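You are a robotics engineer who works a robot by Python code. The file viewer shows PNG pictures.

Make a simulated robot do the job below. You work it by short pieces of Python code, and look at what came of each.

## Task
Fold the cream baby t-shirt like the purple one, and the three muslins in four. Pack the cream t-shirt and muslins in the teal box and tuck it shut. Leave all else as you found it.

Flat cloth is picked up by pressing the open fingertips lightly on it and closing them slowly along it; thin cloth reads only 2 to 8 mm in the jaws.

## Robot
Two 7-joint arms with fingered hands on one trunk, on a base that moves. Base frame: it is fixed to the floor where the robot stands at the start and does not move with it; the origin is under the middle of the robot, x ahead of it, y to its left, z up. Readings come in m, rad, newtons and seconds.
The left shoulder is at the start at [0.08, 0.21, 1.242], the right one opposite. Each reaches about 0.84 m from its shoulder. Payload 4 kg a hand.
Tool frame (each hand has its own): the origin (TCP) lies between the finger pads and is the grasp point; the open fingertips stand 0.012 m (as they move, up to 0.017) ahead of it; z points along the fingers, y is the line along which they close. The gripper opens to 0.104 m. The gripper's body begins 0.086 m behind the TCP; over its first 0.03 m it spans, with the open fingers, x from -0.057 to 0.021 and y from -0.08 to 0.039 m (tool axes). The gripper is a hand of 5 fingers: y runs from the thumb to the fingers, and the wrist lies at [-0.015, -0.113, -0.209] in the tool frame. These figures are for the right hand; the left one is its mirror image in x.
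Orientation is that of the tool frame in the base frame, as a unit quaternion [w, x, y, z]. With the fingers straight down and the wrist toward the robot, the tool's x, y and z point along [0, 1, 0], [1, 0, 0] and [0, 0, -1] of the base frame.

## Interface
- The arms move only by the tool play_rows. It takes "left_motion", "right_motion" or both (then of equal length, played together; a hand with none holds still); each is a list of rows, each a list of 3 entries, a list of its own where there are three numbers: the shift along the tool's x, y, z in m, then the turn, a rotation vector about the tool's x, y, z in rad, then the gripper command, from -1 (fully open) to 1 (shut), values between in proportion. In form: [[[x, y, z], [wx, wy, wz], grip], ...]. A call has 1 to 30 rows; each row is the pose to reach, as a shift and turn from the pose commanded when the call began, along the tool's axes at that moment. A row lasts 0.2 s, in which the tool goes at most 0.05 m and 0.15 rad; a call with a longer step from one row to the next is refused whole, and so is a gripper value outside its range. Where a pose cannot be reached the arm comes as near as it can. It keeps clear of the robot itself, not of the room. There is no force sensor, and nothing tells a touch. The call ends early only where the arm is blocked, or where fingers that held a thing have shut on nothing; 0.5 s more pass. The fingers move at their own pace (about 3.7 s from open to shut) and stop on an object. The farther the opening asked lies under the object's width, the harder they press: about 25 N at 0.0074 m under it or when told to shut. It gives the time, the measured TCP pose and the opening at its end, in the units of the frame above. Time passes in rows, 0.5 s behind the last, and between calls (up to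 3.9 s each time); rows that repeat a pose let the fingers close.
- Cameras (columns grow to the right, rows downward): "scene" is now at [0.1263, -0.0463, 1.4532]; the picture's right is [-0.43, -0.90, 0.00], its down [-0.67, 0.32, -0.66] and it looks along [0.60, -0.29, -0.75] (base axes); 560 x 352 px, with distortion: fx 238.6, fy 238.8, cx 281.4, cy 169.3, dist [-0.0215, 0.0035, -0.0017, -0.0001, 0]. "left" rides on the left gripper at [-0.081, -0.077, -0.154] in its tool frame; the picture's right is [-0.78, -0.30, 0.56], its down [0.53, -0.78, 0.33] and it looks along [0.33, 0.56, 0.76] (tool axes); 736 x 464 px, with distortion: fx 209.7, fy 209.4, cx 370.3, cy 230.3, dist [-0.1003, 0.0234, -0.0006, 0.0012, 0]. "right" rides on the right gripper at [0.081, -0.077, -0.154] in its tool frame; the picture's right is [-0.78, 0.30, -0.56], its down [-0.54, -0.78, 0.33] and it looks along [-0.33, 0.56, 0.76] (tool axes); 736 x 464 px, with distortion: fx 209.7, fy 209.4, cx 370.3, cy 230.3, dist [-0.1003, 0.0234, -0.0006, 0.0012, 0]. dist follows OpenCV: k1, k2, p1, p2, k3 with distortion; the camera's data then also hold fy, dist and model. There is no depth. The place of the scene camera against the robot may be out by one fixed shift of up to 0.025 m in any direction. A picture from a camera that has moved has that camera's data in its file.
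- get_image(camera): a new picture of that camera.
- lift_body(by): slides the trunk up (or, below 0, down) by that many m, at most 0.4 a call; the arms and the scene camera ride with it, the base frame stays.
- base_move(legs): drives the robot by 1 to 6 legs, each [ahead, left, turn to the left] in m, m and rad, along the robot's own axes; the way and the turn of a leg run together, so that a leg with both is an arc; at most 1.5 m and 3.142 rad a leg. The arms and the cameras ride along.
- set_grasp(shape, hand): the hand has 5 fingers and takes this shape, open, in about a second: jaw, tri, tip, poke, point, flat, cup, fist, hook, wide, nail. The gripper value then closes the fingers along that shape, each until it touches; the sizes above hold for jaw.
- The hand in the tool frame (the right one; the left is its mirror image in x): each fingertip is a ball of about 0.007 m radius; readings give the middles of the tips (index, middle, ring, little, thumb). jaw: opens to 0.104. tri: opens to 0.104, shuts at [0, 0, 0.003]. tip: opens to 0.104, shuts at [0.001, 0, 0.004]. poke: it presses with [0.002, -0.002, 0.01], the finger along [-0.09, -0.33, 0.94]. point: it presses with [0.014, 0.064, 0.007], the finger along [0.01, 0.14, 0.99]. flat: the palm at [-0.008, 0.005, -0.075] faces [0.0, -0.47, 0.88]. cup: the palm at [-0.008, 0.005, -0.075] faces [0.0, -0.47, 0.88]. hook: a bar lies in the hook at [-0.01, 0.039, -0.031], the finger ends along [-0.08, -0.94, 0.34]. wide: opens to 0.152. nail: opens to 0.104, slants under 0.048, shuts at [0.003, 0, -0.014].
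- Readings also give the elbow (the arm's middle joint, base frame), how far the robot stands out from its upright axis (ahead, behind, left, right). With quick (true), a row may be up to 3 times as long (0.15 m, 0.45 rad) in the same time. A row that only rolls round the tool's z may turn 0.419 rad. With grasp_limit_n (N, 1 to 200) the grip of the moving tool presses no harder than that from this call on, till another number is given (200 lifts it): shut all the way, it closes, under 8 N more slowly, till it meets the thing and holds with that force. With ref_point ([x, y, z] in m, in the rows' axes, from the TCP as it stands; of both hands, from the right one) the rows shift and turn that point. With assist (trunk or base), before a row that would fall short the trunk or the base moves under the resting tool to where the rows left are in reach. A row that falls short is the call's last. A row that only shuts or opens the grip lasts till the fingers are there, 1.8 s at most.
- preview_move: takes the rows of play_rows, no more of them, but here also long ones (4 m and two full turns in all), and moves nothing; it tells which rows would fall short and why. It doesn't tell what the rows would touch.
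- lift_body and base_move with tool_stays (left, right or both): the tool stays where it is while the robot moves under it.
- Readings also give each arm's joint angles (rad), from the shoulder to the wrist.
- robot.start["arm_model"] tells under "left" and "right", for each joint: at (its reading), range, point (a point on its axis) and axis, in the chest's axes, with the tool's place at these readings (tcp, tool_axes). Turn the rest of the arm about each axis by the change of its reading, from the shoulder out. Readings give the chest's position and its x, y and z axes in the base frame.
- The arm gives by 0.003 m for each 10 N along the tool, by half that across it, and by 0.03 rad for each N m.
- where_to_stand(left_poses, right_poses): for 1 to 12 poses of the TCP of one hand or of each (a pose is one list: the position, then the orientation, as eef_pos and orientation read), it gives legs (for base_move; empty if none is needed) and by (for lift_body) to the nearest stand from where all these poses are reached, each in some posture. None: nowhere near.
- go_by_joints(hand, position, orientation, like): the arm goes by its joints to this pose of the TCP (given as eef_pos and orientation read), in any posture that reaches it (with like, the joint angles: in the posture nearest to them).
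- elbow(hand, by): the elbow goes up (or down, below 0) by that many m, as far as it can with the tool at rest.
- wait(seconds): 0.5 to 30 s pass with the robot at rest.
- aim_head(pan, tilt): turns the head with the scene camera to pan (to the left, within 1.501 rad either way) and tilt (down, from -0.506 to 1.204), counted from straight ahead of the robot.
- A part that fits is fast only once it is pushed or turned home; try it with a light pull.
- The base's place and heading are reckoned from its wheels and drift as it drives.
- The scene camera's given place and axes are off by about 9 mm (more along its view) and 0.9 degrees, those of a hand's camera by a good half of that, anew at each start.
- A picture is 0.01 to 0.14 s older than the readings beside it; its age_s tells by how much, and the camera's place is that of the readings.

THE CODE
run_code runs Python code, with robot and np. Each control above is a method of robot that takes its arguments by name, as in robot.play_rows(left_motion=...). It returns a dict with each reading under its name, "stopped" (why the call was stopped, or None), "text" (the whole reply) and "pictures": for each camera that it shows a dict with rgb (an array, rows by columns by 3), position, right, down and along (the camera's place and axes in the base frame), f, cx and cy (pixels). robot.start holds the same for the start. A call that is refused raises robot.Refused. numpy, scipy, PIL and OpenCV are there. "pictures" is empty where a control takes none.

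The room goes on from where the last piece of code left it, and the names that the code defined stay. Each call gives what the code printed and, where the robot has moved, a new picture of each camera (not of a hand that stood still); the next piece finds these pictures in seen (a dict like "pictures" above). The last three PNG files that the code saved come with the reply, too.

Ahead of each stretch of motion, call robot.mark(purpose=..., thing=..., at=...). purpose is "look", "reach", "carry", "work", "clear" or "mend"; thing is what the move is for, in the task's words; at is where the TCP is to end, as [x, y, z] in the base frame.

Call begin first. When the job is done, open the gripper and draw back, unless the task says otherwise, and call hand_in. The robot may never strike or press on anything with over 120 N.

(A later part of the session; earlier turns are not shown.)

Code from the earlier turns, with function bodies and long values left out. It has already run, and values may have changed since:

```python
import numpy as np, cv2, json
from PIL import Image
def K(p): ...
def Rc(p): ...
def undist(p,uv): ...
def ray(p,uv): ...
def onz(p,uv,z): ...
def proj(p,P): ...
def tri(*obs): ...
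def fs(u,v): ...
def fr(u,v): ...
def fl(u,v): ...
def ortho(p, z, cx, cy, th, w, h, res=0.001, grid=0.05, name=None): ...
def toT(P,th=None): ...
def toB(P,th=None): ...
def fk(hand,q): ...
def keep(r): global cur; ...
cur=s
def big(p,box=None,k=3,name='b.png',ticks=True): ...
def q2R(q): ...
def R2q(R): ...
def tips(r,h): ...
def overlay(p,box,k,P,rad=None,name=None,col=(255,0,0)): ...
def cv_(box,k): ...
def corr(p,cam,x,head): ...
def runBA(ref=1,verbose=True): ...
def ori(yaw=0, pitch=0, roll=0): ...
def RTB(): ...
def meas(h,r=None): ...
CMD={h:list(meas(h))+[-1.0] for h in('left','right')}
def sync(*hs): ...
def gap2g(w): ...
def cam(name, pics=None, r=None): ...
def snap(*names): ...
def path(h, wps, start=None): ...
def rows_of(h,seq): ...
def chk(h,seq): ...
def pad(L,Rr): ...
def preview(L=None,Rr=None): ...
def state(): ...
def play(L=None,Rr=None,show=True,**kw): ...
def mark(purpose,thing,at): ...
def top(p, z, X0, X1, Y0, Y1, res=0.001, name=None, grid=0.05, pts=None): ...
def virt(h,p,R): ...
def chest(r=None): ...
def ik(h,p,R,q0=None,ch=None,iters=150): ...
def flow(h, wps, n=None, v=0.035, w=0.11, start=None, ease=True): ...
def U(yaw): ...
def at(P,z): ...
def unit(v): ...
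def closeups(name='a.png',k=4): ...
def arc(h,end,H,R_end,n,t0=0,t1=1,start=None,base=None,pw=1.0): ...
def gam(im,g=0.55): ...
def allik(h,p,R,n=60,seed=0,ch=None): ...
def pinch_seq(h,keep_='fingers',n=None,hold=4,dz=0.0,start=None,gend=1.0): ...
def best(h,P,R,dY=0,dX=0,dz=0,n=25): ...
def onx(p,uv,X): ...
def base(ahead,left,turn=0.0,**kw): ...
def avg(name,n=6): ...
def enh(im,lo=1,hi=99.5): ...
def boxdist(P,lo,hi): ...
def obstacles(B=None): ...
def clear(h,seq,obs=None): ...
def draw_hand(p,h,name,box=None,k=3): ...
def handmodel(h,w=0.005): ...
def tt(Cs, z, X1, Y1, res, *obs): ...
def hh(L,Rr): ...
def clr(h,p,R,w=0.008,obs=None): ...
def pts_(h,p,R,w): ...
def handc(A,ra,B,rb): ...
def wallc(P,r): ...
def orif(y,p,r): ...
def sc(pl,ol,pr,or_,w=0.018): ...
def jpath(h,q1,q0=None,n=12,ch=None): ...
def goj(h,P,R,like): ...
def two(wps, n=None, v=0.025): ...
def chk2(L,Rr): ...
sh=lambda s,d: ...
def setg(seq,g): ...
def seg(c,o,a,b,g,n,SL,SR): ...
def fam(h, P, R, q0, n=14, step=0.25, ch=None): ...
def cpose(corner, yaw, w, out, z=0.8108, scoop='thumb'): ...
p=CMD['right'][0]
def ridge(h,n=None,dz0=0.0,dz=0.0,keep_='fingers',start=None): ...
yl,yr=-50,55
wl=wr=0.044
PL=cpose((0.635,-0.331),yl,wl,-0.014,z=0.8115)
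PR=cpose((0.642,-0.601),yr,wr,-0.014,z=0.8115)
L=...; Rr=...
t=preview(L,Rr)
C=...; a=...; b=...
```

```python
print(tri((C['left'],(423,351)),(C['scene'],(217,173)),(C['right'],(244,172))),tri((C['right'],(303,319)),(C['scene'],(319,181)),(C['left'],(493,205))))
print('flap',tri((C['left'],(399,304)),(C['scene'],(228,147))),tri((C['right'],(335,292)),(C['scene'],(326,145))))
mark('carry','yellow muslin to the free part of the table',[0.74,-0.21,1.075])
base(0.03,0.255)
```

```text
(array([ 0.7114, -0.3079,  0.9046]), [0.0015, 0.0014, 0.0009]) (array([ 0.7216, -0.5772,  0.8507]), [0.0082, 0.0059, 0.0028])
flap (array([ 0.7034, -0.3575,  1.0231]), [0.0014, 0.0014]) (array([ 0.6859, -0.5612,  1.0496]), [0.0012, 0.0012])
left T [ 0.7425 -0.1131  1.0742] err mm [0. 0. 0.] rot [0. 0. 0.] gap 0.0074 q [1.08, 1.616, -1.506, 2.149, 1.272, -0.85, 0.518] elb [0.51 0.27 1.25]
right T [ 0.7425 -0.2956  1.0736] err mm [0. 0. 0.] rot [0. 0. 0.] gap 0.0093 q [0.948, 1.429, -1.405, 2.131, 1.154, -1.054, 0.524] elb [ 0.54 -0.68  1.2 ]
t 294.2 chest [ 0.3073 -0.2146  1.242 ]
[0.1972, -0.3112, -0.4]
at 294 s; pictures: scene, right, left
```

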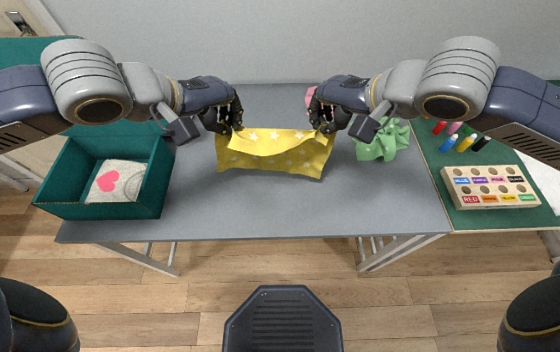

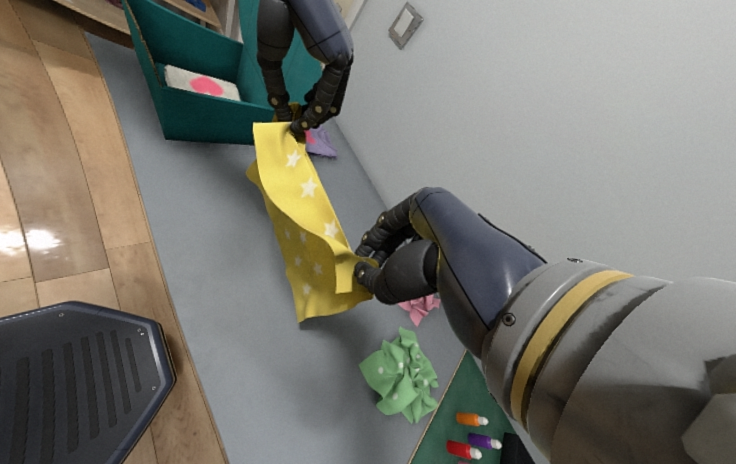

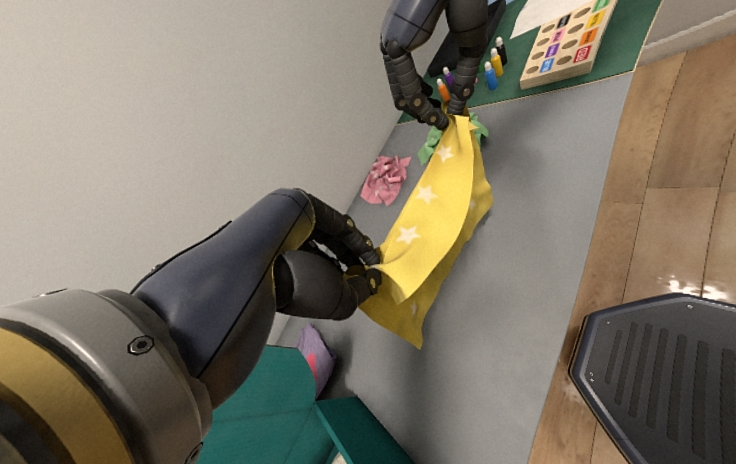

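```python
W=[([0.90,-0.215,1.04],[0,-0.180,0.035],(-36,10),(38,10)),([0.98,-0.22,1.010],[0,-0.178,0.04],(-34,10),(36,10)),([0.975,-0.22,0.984],[0,-0.178,0.04],(-34,10),(36,10)),([0.91,-0.22,0.968],[-0.006,-0.178,0.04],(-32,10),(36,10)),([0.828,-0.22,0.897],[-0.018,-0.179,0.026],(-28,8),(36,8)),([0.752,-0.22,0.822],[-0.034,-0.178,0],(-24,5),(36,5))]
L,Rr=two(W,v=0.028)
t=preview(L,Rr);print(hh(L,Rr),clear('left',L))
if 'every row is in reach' in t:
    mark('work','spread the yellow muslin flat',L[-1][0]);play(L,Rr);C=snap()
    top(C['left'],0.803,0.62,1.02,-0.42,0.0,0.0004,name='a.png');top(C['right'],0.803,0.62,1.02,-0.42,0.0,0.0004,name='b.png');top(C['scene'],0.803,0.62,1.02,-0.42,0.0,0.0004,name='c.png');
```

```text
left max step [0.036 0.021] rows 22
right max step [0.037 0.012] rows 22
every row is in reach
left fingertips at the last pose, as now bent (base frame): [[0.663, -0.425, 0.82], [0.676, -0.414, 0.82], [0.684, -0.399, 0.823], [0.696, -0.389, 0.835], [0.655, -0.412, 0.821]]
right fingertips at the last pose, as now bent (base frame): [[0.571, -0.558, 0.82], [0.575, -0.574, 0.82], [0.575, -0.591, 0.823], [0.579, -0.605, 0.836], [0.557, -0.566, 0.821]]
(0.093, 21) {'wingR': 0.032}
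left T [ 0.7684 -0.1322  0.822 ] err mm [-0.6 -1.2  0. ] rot [-0.003  0.     0.005] gap 0.0068 q [0.942, 0.918, -1.979, 1.763, 0.276, -0.82, 0.892] elb [0.52 0.2  1.07]
right T [ 0.7347 -0.3102  0.8223] err mm [-0.3 -1.2  0.3] rot [-0.005 -0.001  0.003] gap 0.0074 q [1.14, 0.843, -2.011, 1.824, 0.464, -0.73, 0.426] elb [ 0.46 -0.64  1.05]
t 299.9 chest [ 0.3069 -0.2158  1.242 ]
at 300 s; pictures: scene, right, left, a.png, b.png, c.png
```

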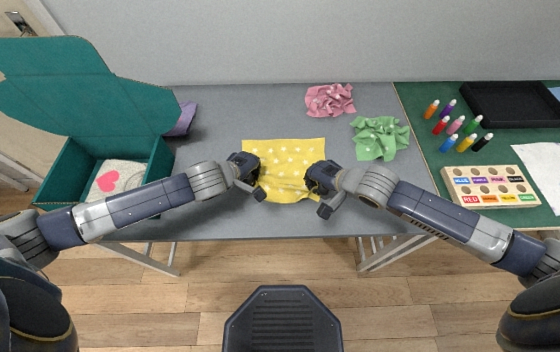

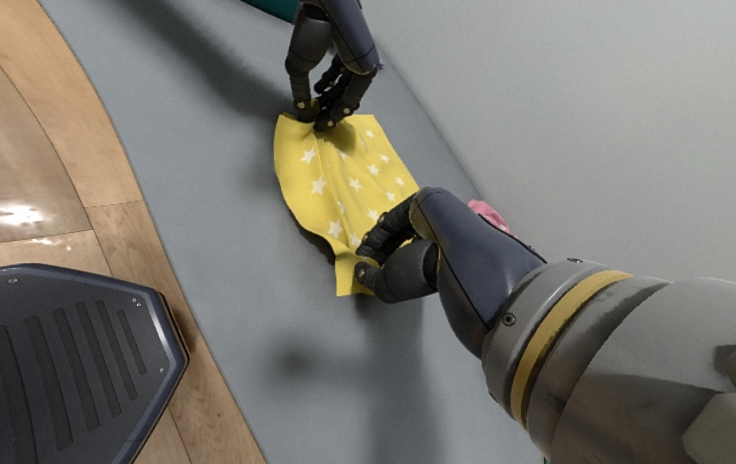

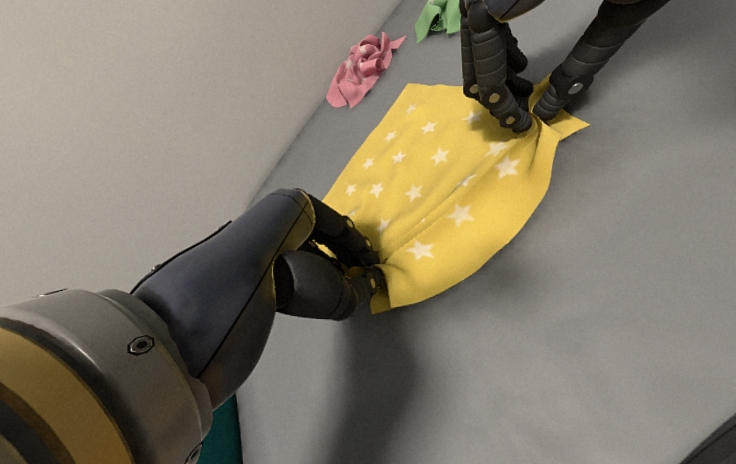

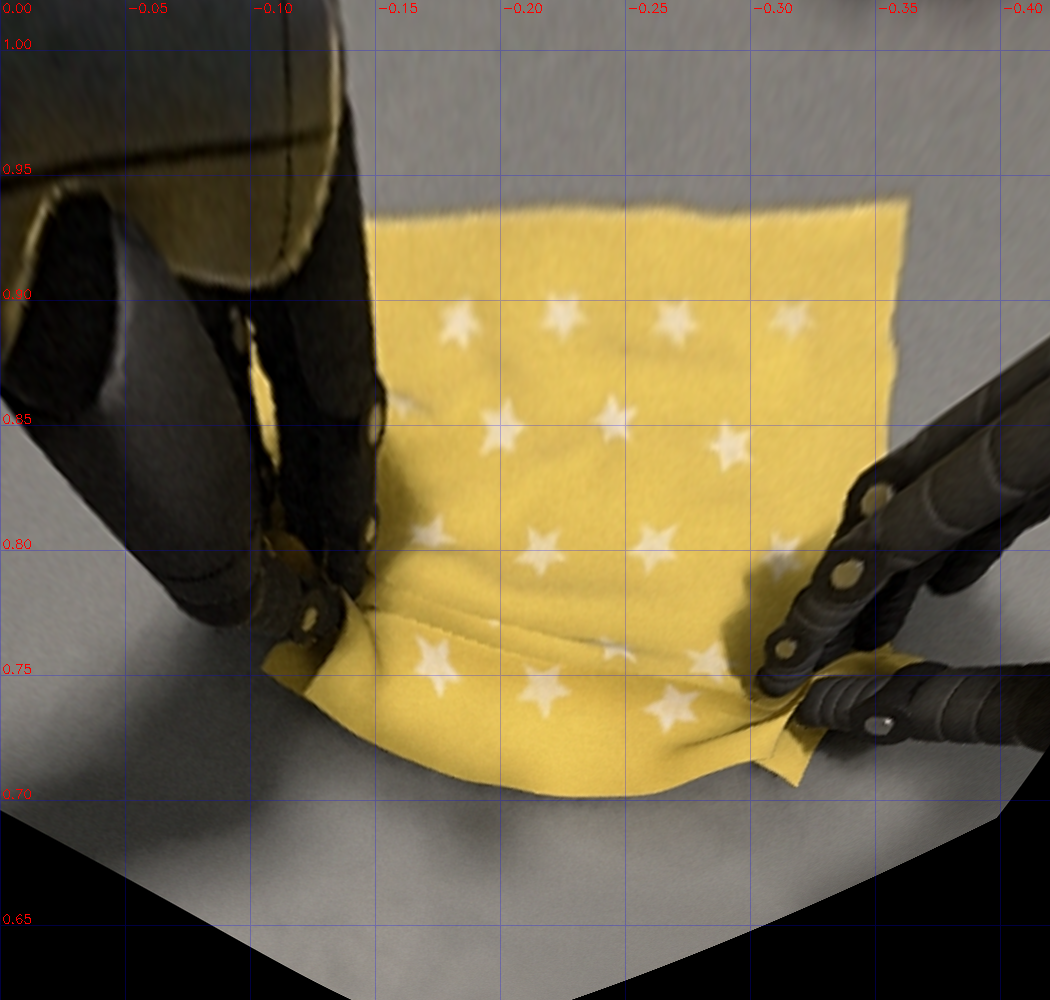

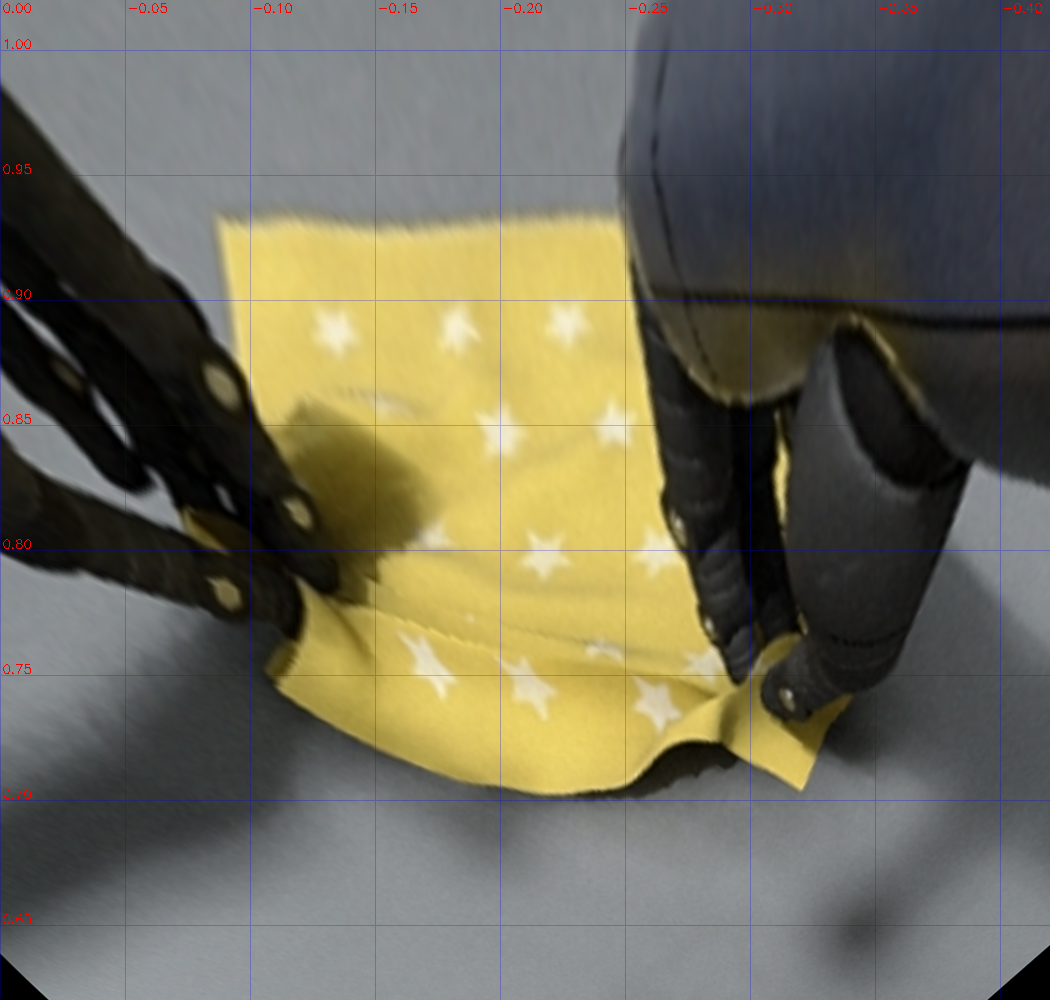

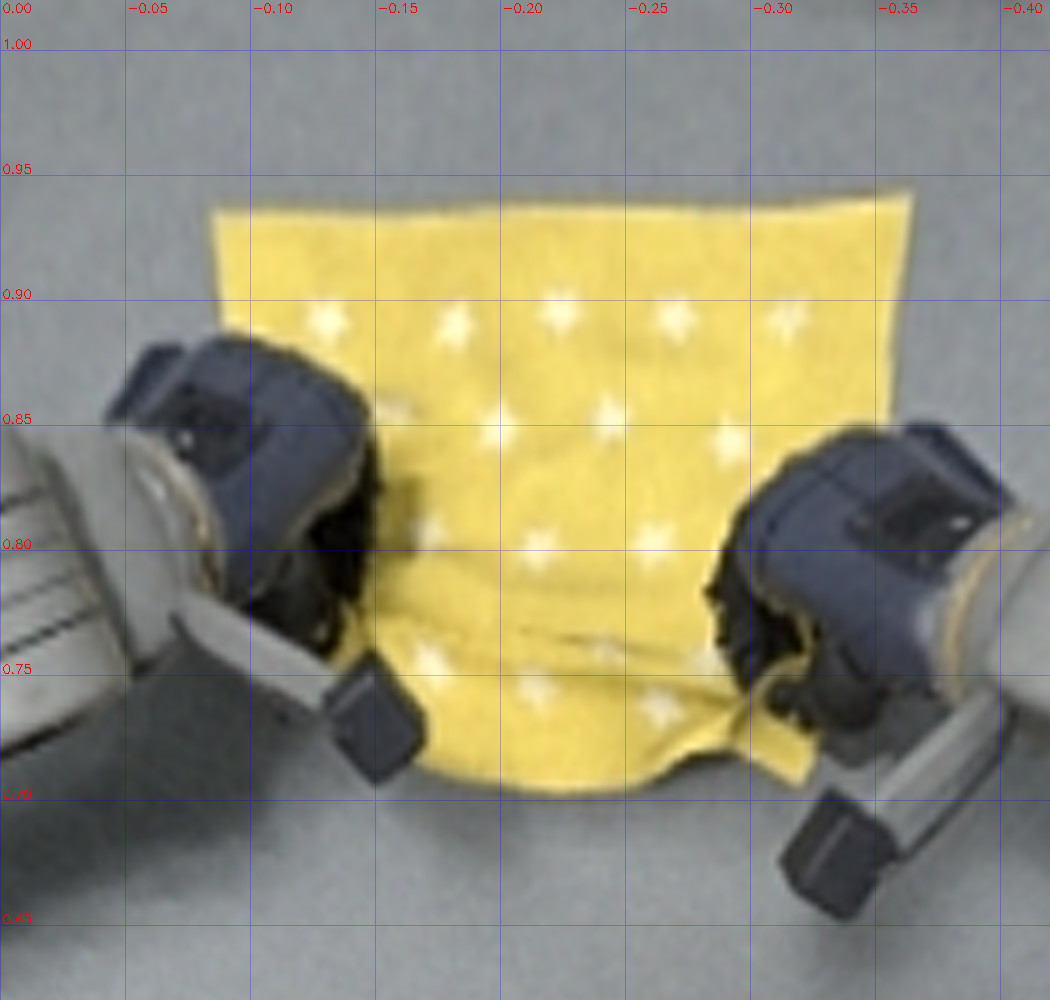

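```python
def tcp_thumb(P,R,w): return np.array(P,float)-R@np.array([0,-(w/2+0.0078),0.0015+0.0015*max(0,1-w/0.03)])
def tcp_fing(P,R,w,h): return np.array(P,float)-R@np.array([-0.0025 if h=='right' else 0.0025,w/2+0.007,0.0038])
def thumb_path(h,wps,start=None):
    # wps: (thumb position, (yaw,pitch,roll), opening or None, rows)
    out=[];st=start or CMD[h];w=(1-st[2])/2*0.104
    for P,o_,w2,n in wps:
        w=w if w2 is None else w2;R=ori(*o_);out+=path(h,[(tcp_thumb(P,R,max(w,0.006)),R,gap2g(w),n)],out[-1] if out else st)
    return out
print(toT(tips(cur,'left'))[4],toT(tips(cur,'right'))[4])
L=thumb_path('left',[([0.762,-0.129,0.8085],(-24,8),None,2),([0.738,-0.122,0.808],(-20,10),0.030,6),([0.670,-0.107,0.808],(-15,10),0.05,7),([0.672,-0.107,0.835],(-15,6),0.055,3)])
Rr=thumb_path('right',[([0.729,-0.315,0.8085],(36,8),None,2),([0.710,-0.328,0.808],(33,10),0.030,6),([0.672,-0.347,0.808],(25,10),0.05,7),([0.674,-0.347,0.835],(22,6),0.055,3)])
t=preview(L,Rr)
if 'every row is in reach' in t:
    mark('work','stroke the yellow muslin flat',L[14][0]);play(L,Rr);C=snap()
    top(C['left'],0.803,0.62,1.02,-0.42,0.0,0.0004,name='a.png');top(C['right'],0.803,0.62,1.02,-0.42,0.0,0.0004,name='b.png');top(C['scene'],0.803,0.62,1.02,-0.42,0.0,0.0004,name='c.png');
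```

```text
[ 0.7624 -0.1313  0.821 ] [ 0.7307 -0.3128  0.8213]
left max step [0.009 0.026] rows 18
right max step [0.009 0.029] rows 18
every row is in reach
left fingertips at the last pose, as now bent (base frame): [[0.612, -0.387, 0.838], [0.623, -0.374, 0.839], [0.629, -0.358, 0.841], [0.639, -0.346, 0.853], [0.603, -0.374, 0.839]]
right fingertips at the last pose, as now bent (base frame): [[0.536, -0.572, 0.838], [0.535, -0.589, 0.838], [0.531, -0.605, 0.841], [0.531, -0.62, 0.854], [0.521, -0.577, 0.839]]
left T [ 0.7057 -0.1173  0.8402] err mm [-0.1 -1.3  0. ] rot [-0.003  0.005  0.   ] gap 0.0558 q [1.227, 0.761, -2.168, 2.012, -0.007, -1.052, 0.993] elb [0.44 0.2  1.03]
right T [ 0.7067 -0.3349  0.8407] err mm [ 0.3 -1.   0.5] rot [-0.004  0.002 -0.003] gap 0.0549 q [1.47, 0.674, -2.152, 2.004, 0.19, -0.909, 0.538] elb [ 0.38 -0.62  1.01]
t 304.3 chest [ 0.3066 -0.2157  1.242 ]
at 304 s; pictures: scene, right, left, a.png, b.png, c.png
```

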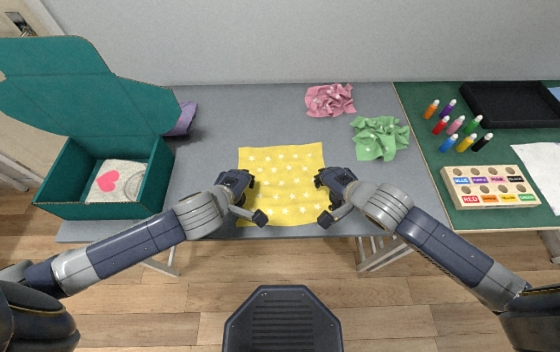

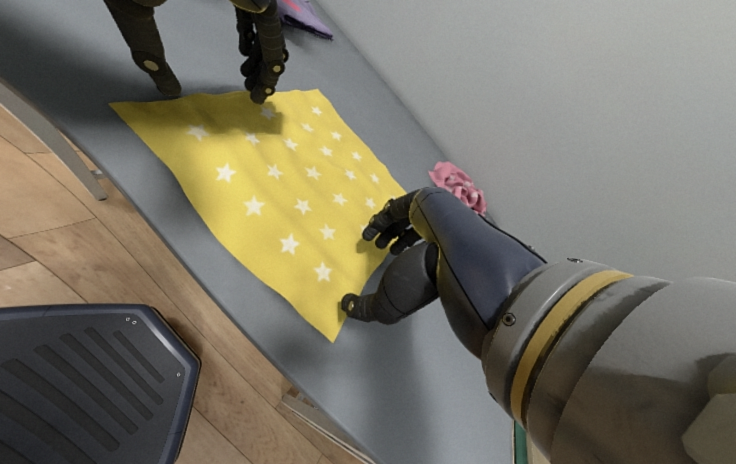

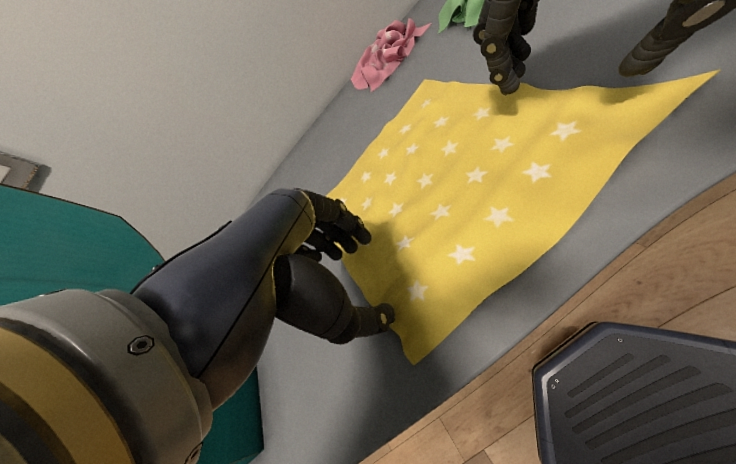

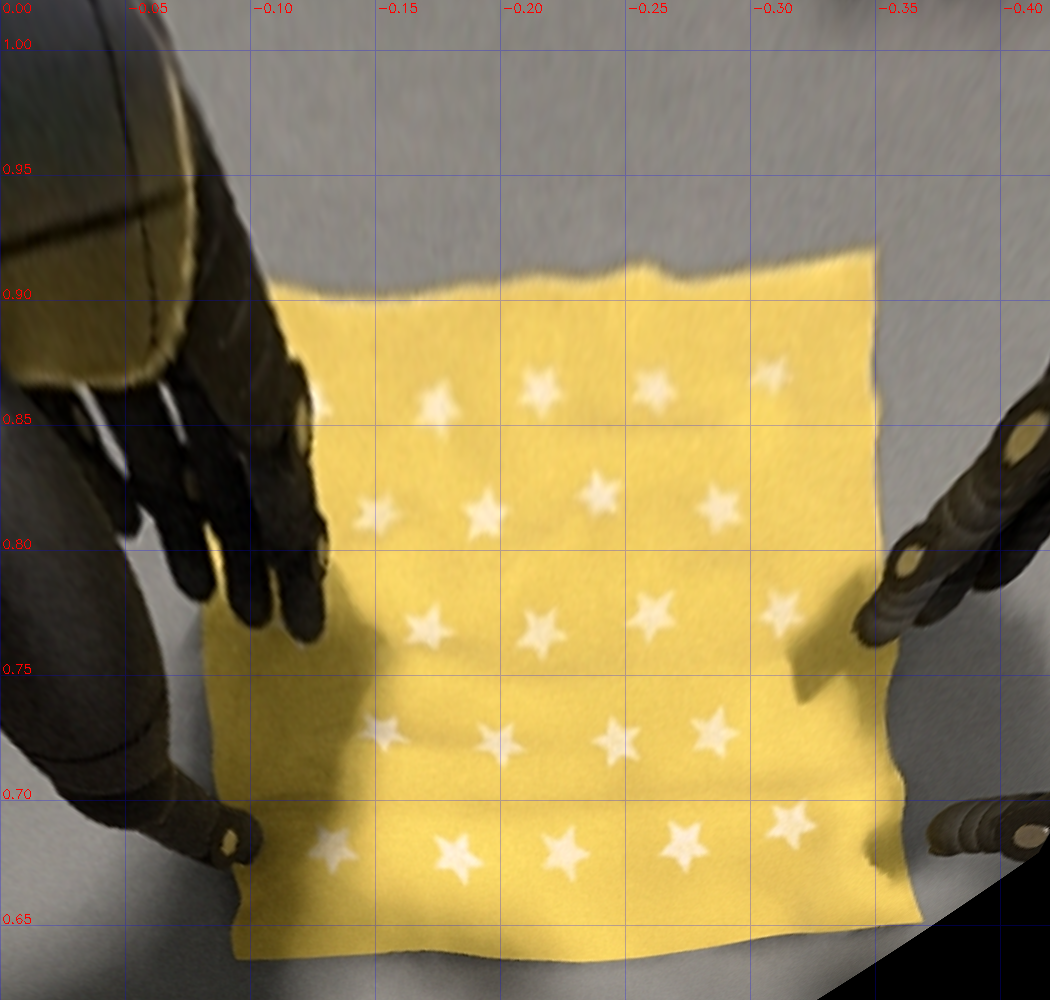

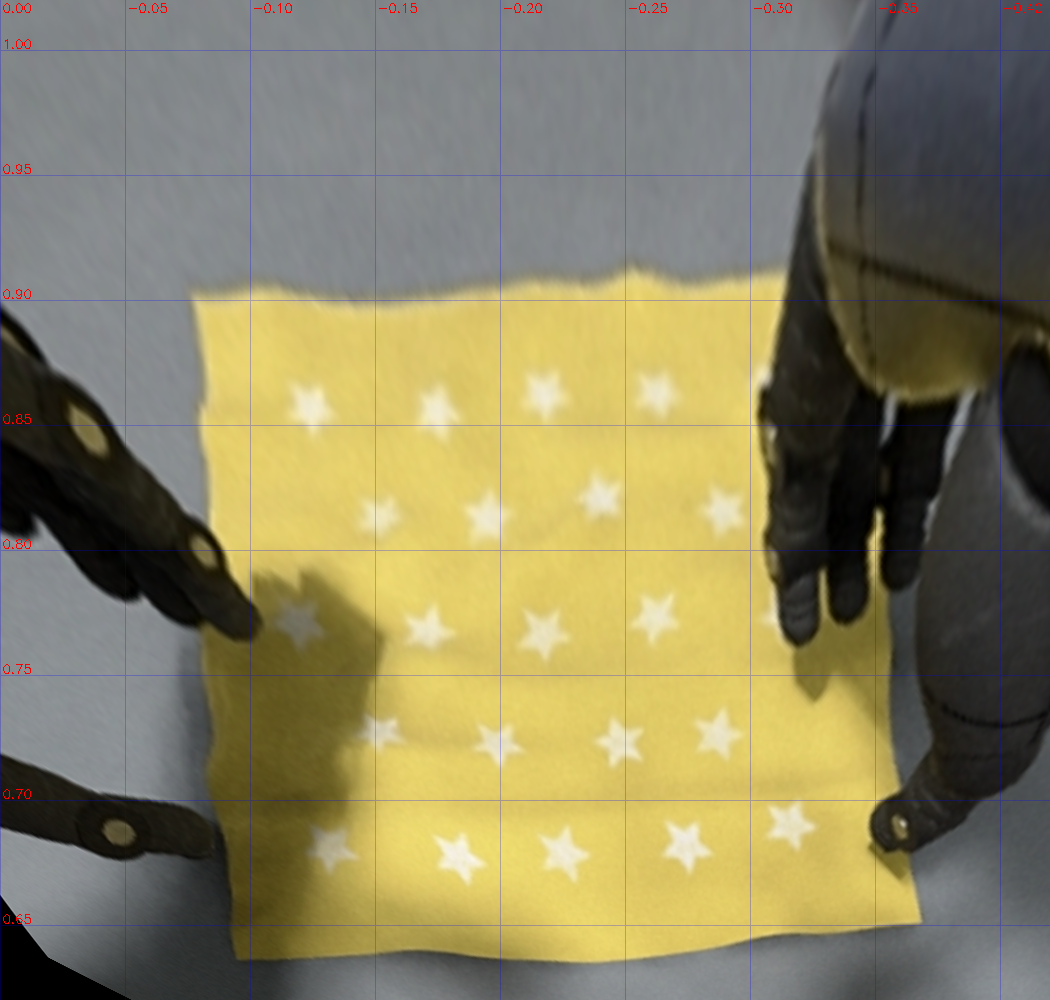

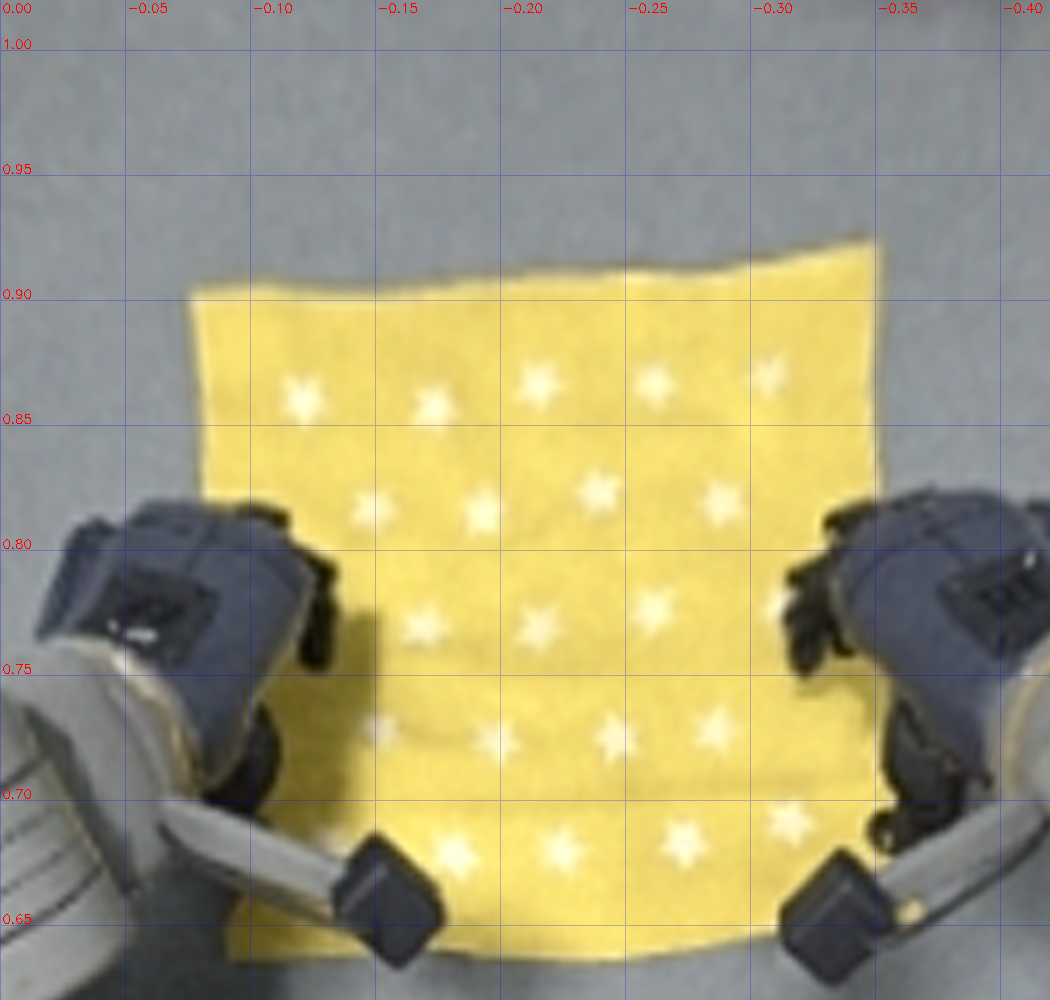

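```python
cor=np.array([[0.636,-0.094],[0.651,-0.368],[0.903,-0.077],[0.921,-0.351]])
mL=(cor[0]+cor[2])/2;mR=(cor[1]+cor[3])/2;ev=unit(at(mR-mL,0));yw=np.degrees(np.arctan2(ev[1],ev[0]))+90;print(yw)
w=0.05;gw=gap2g(w)
PL=at(at(mL,0)+ev*0.028,0.8105);PR=at(at(mR,0)-ev*0.028,0.8105)
L=flow('left',[(PL+[-0.005,0,0.02],ori(yw,1),gw),(PL,None,None)],n=7);Rr=flow('right',[(PR+[-0.005,0,0.02],ori(yw,1),gw),(PR,None,None)],n=7)
t=preview(L,Rr);print(hh(L,Rr))
if 'every row is in reach' in t and hh(L,Rr)[0]>0.003:
    mark('reach','yellow muslin, middle of the side edges',PL);play(L,Rr);print(toT(tips(cur,'left'))[[0,1,4]],toT(tips(cur,'right'))[[0,1,4]])
    mark('work','fold the yellow muslin in half',PL)
    play(ridge('left',keep_='mid',dz=-0.0003),ridge('right',keep_='mid',dz=-0.0003),grasp_limit_n=8);print(toT(tips(cur,'left'))[[0,1,4]],toT(tips(cur,'right'))[[0,1,4]]);C=closeups('a.png');C=snap()
    top(C['left'],0.803,0.60,0.96,-0.42,-0.02,0.0004,name='b.png');top(C['right'],0.803,0.60,0.96,-0.42,-0.02,0.0004,name='c.png')
```

```text
3.4461317141950474
left max step [0.016 0.069] rows 7
right max step [0.016 0.07 ] rows 7
every row is in reach
left fingertips at the last pose, as now bent (base frame): [[0.701, -0.416, 0.807], [0.706, -0.4, 0.807], [0.712, -0.384, 0.811], [0.718, -0.371, 0.824], [0.635, -0.388, 0.807]]
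right fingertips at the last pose, as now bent (base frame): [[0.633, -0.611, 0.807], [0.629, -0.627, 0.807], [0.623, -0.643, 0.811], [0.62, -0.658, 0.823], [0.565, -0.594, 0.807]]
(0.006, 5)
left T [ 0.7704 -0.1147  0.8126] err mm [-0.8 -1.3  2.1] rot [ 0.001 -0.002  0.001] gap 0.0502 q [0.897, 0.593, -1.754, 1.724, 0.012, -1.241, 1.07] elb [0.48 0.14 1.  ]
right T [ 0.7838 -0.3328  0.8125] err mm [-0.5 -1.3  2. ] rot [0.001 0.003 0.004] gap 0.0499 q [0.97, 0.438, -1.587, 1.693, 0.047, -1.131, 0.672] elb [ 0.44 -0.54  0.97]
t 306.2 chest [ 0.3059 -0.2156  1.2425]
[[ 0.8026 -0.1191  0.8099]
 [ 0.803  -0.1018  0.8096]
 [ 0.7368 -0.1168  0.8091]] [[ 0.8156 -0.3252  0.8085]
 [ 0.8166 -0.3421  0.8091]
 [ 0.7505 -0.3353  0.8089]]
left T [ 0.7712 -0.1148  0.8113] err mm [-0.  -1.4  1.1] rot [-0.    -0.003  0.001] gap 0.0112 q [0.897, 0.592, -1.756, 1.721, 0.009, -1.237, 1.07] elb [0.48 0.14 1.  ]
right T [ 0.7845 -0.3326  0.8109] err mm [ 0.2 -1.1  0.7] rot [-0.001  0.002  0.001] gap 0.0118 q [0.972, 0.436, -1.59, 1.691, 0.044, -1.127, 0.672] elb [ 0.44 -0.54  0.97]
t 312.2 chest [ 0.3067 -0.2157  1.2423]
[[ 0.7827 -0.1205  0.8081]
 [ 0.7825 -0.1034  0.8087]
 [ 0.7675 -0.1169  0.8107]] [[ 0.7942 -0.3262  0.8079]
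 [ 0.7965 -0.3426  0.8089]
 [ 0.7794 -0.3321  0.8106]]
at 312 s; pictures: scene, right, left, a.png, b.png, c.png
```

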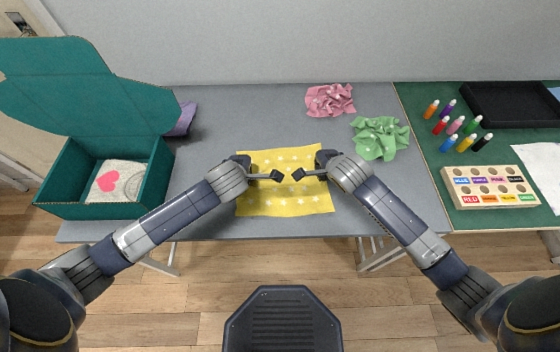

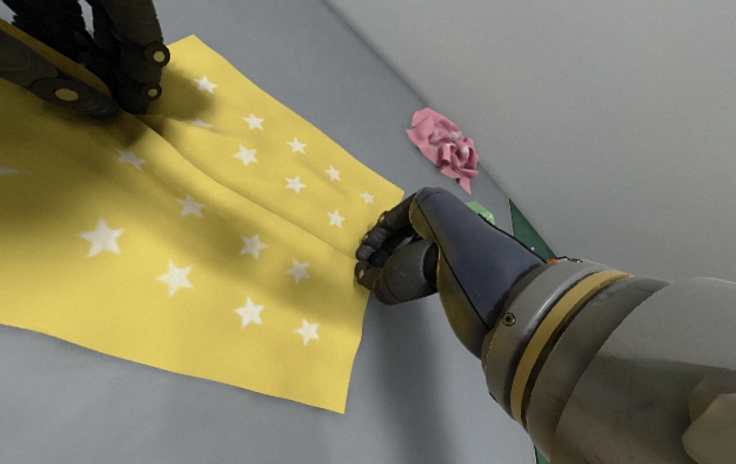

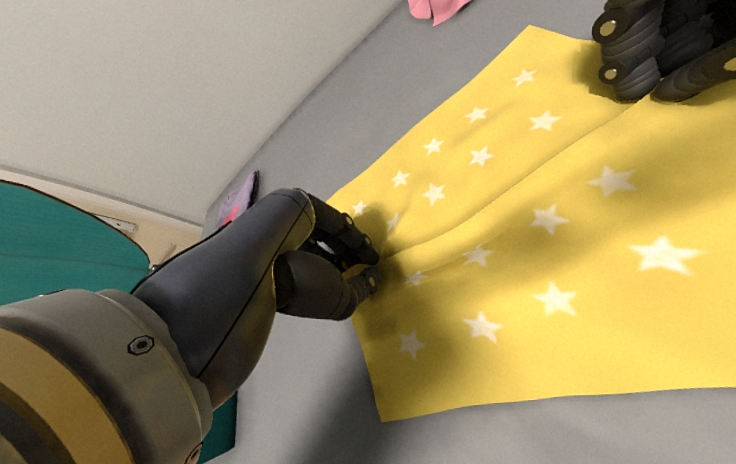

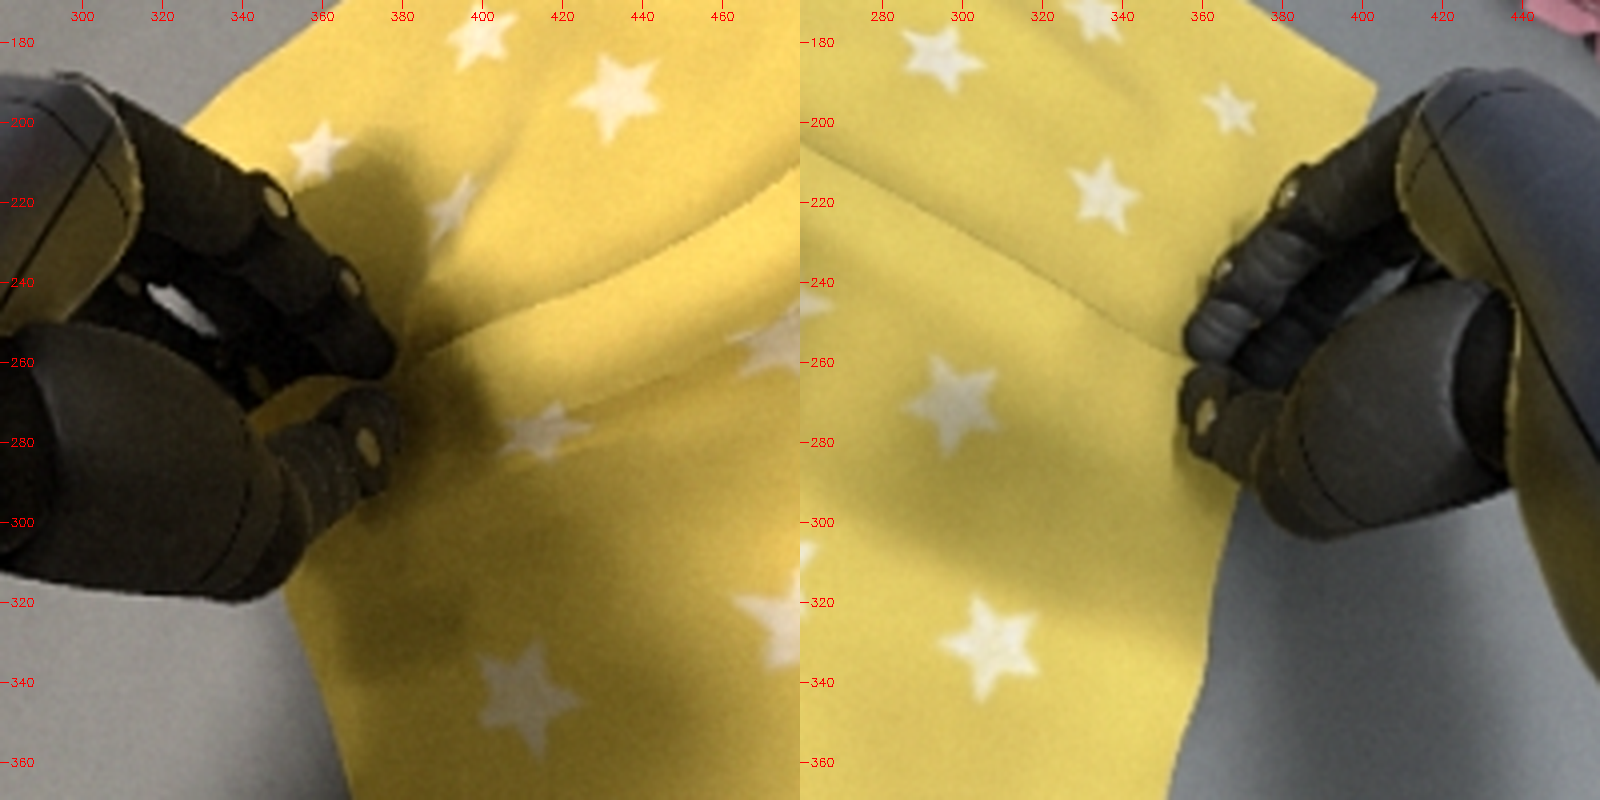

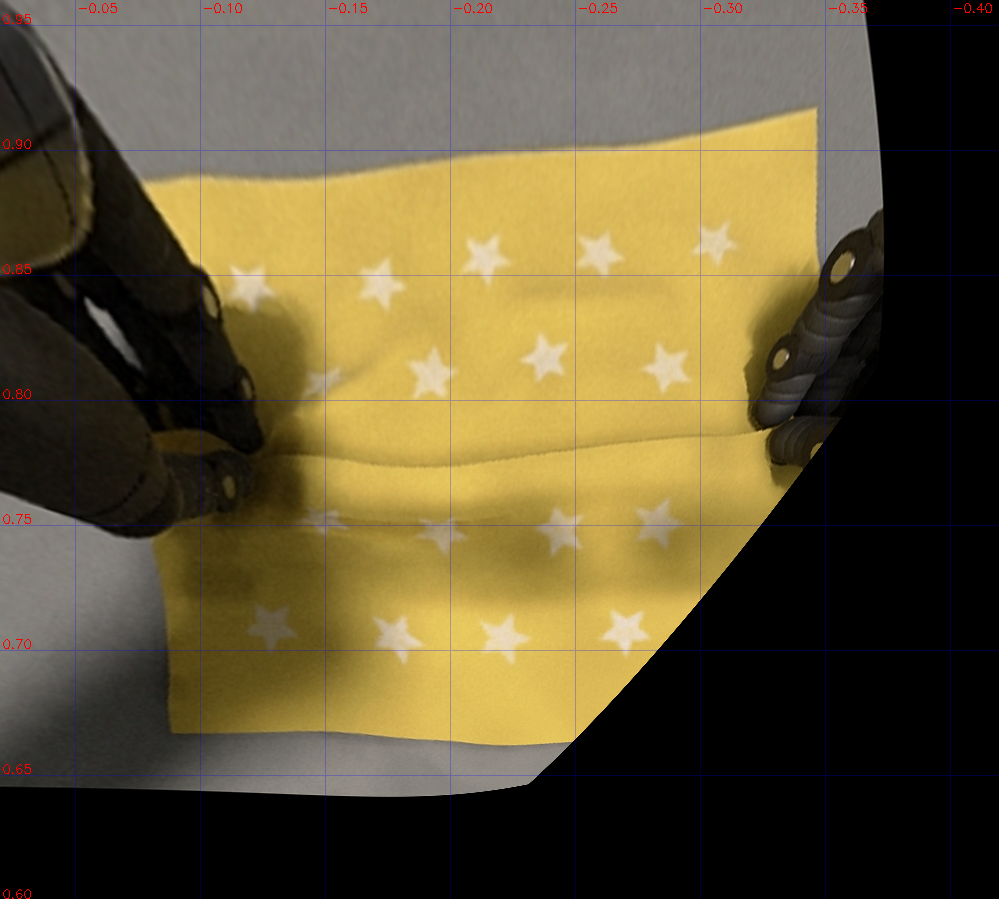

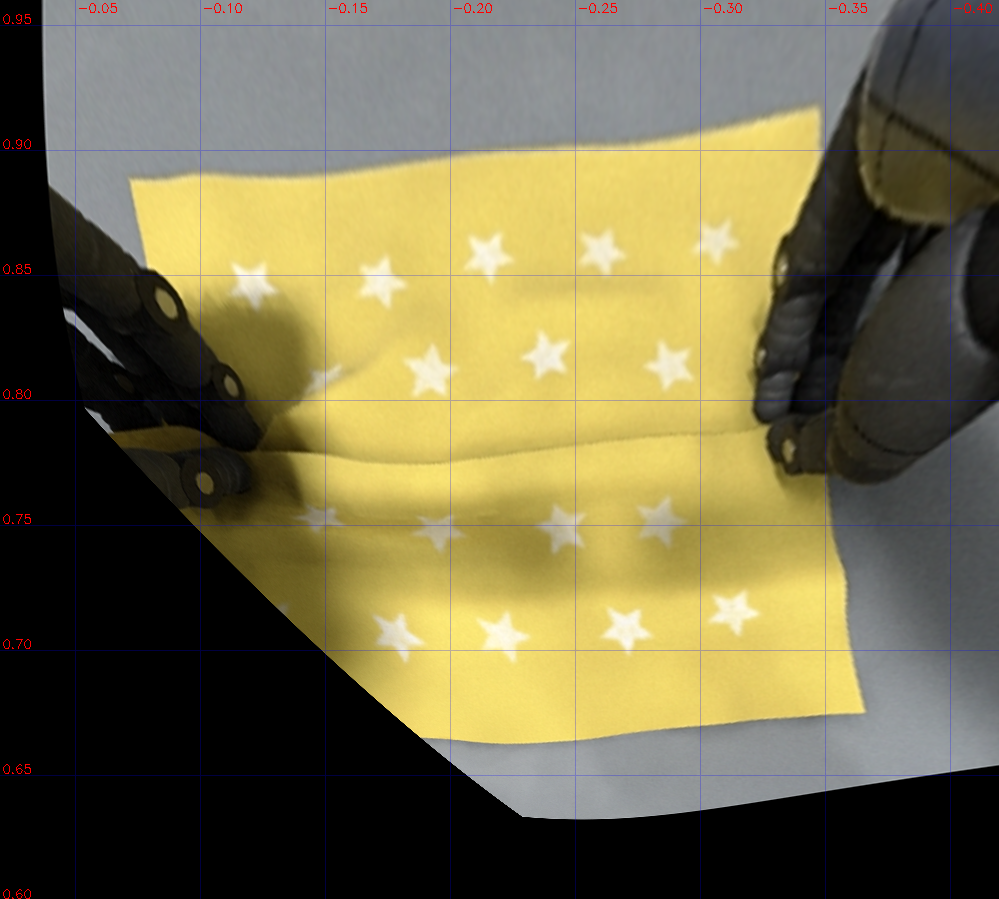

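```python
o=(CMD['right'][0]-CMD['left'][0])*[0,1,0];c=(CMD['right'][0]+CMD['left'][0])/2;print(o,c)
L,Rr=two([([0.775,c[1],0.88],o+[0.008,-0.002,0],(0,1),(6,1)),([0.745,c[1],0.955],o+[0,-0.003,0],(-5,1),(8,1)),([0.715,c[1],0.965],o+[0,-0.003,0],(-6,0),(8,0))],v=0.025)
t=preview(L,Rr);print(hh(L,Rr))
if 'every row is in reach' in t and hh(L,Rr)[0]>0.003:
    play(L,Rr);C=snap()
    a=big(C['left'],(290,20,660,400),2.5,None);b=big(C['right'],(80,20,450,400),2.5,None);Image.fromarray(np.hstack([a,b])).save('a.png');big(C['scene'],(190,110,390,260),5,'b.png')
```

```text
[ 0.     -0.2181  0.    ] [ 0.7778 -0.2225  0.8102]
left max step [0.027 0.027] rows 9
right max step [0.028 0.014] rows 9
every row is in reach
left fingertips at the last pose, as now bent (base frame): [[0.625, -0.387, 0.962], [0.634, -0.373, 0.962], [0.639, -0.357, 0.965], [0.648, -0.344, 0.977], [0.613, -0.377, 0.965]]
right fingertips at the last pose, as now bent (base frame): [[0.545, -0.577, 0.962], [0.542, -0.594, 0.962], [0.536, -0.609, 0.965], [0.534, -0.625, 0.977], [0.53, -0.578, 0.965]]
(0.009, 0)
STOPPED stopped in row 7 (right hand): the held thing left the tool; the commanded pose is now the measured one
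time: 313.9
left_eef_pos: [0.6524, -0.3904, 0.9458]
left_orientation: [0.008, 0.85, 0.527, 0.003]
left_finger_gap: 0.0109
left_shape: jaw
left_fingertips: [[-0.0063, 0.0111, 0.0034], [0.0108, 0.0119, 0.0028], [0.0267, 0.0098, 0.0005], [0.043, 0.0107, -0.0118], [-0.0018, -0.0038, 0.0005]]
left_joint angles: [0.81, 0.791, -1.503, 2.054, 0.319, -1.557, 0.909]
left_elbow: [0.541, -0.049, 1.031]
right_eef_pos: [0.5693, -0.5949, 0.9457]
right_orientation: [0.008, 0.793, 0.609, 0.006]
right_finger_gap: 0.0
right_shape: jaw
right_fingertips: [[0.0056, 0.0063, 0.0038], [-0.0113, 0.0051, 0.003], [-0.027
left T [ 0.7518 -0.113   0.9458] err mm [0. 0. 0.] rot [0. 0. 0.] gap 0.0109 q [0.81, 0.791, -1.503, 2.054, 0.319, -1.557, 0.909] elb [0.52 0.16 1.03]
right T [ 0.7527 -0.3338  0.9457] err mm [0. 0. 0.] rot [0. 0. 0.] gap 0.0 q [0.846, 0.632, -1.386, 2.056, 0.283, -1.543, 0.644] elb [ 0.48 -0.57  1.  ]
t 313.9 chest [ 0.3067 -0.2157  1.2424]
at 314 s; pictures: scene, right, left, a.png, b.png
```

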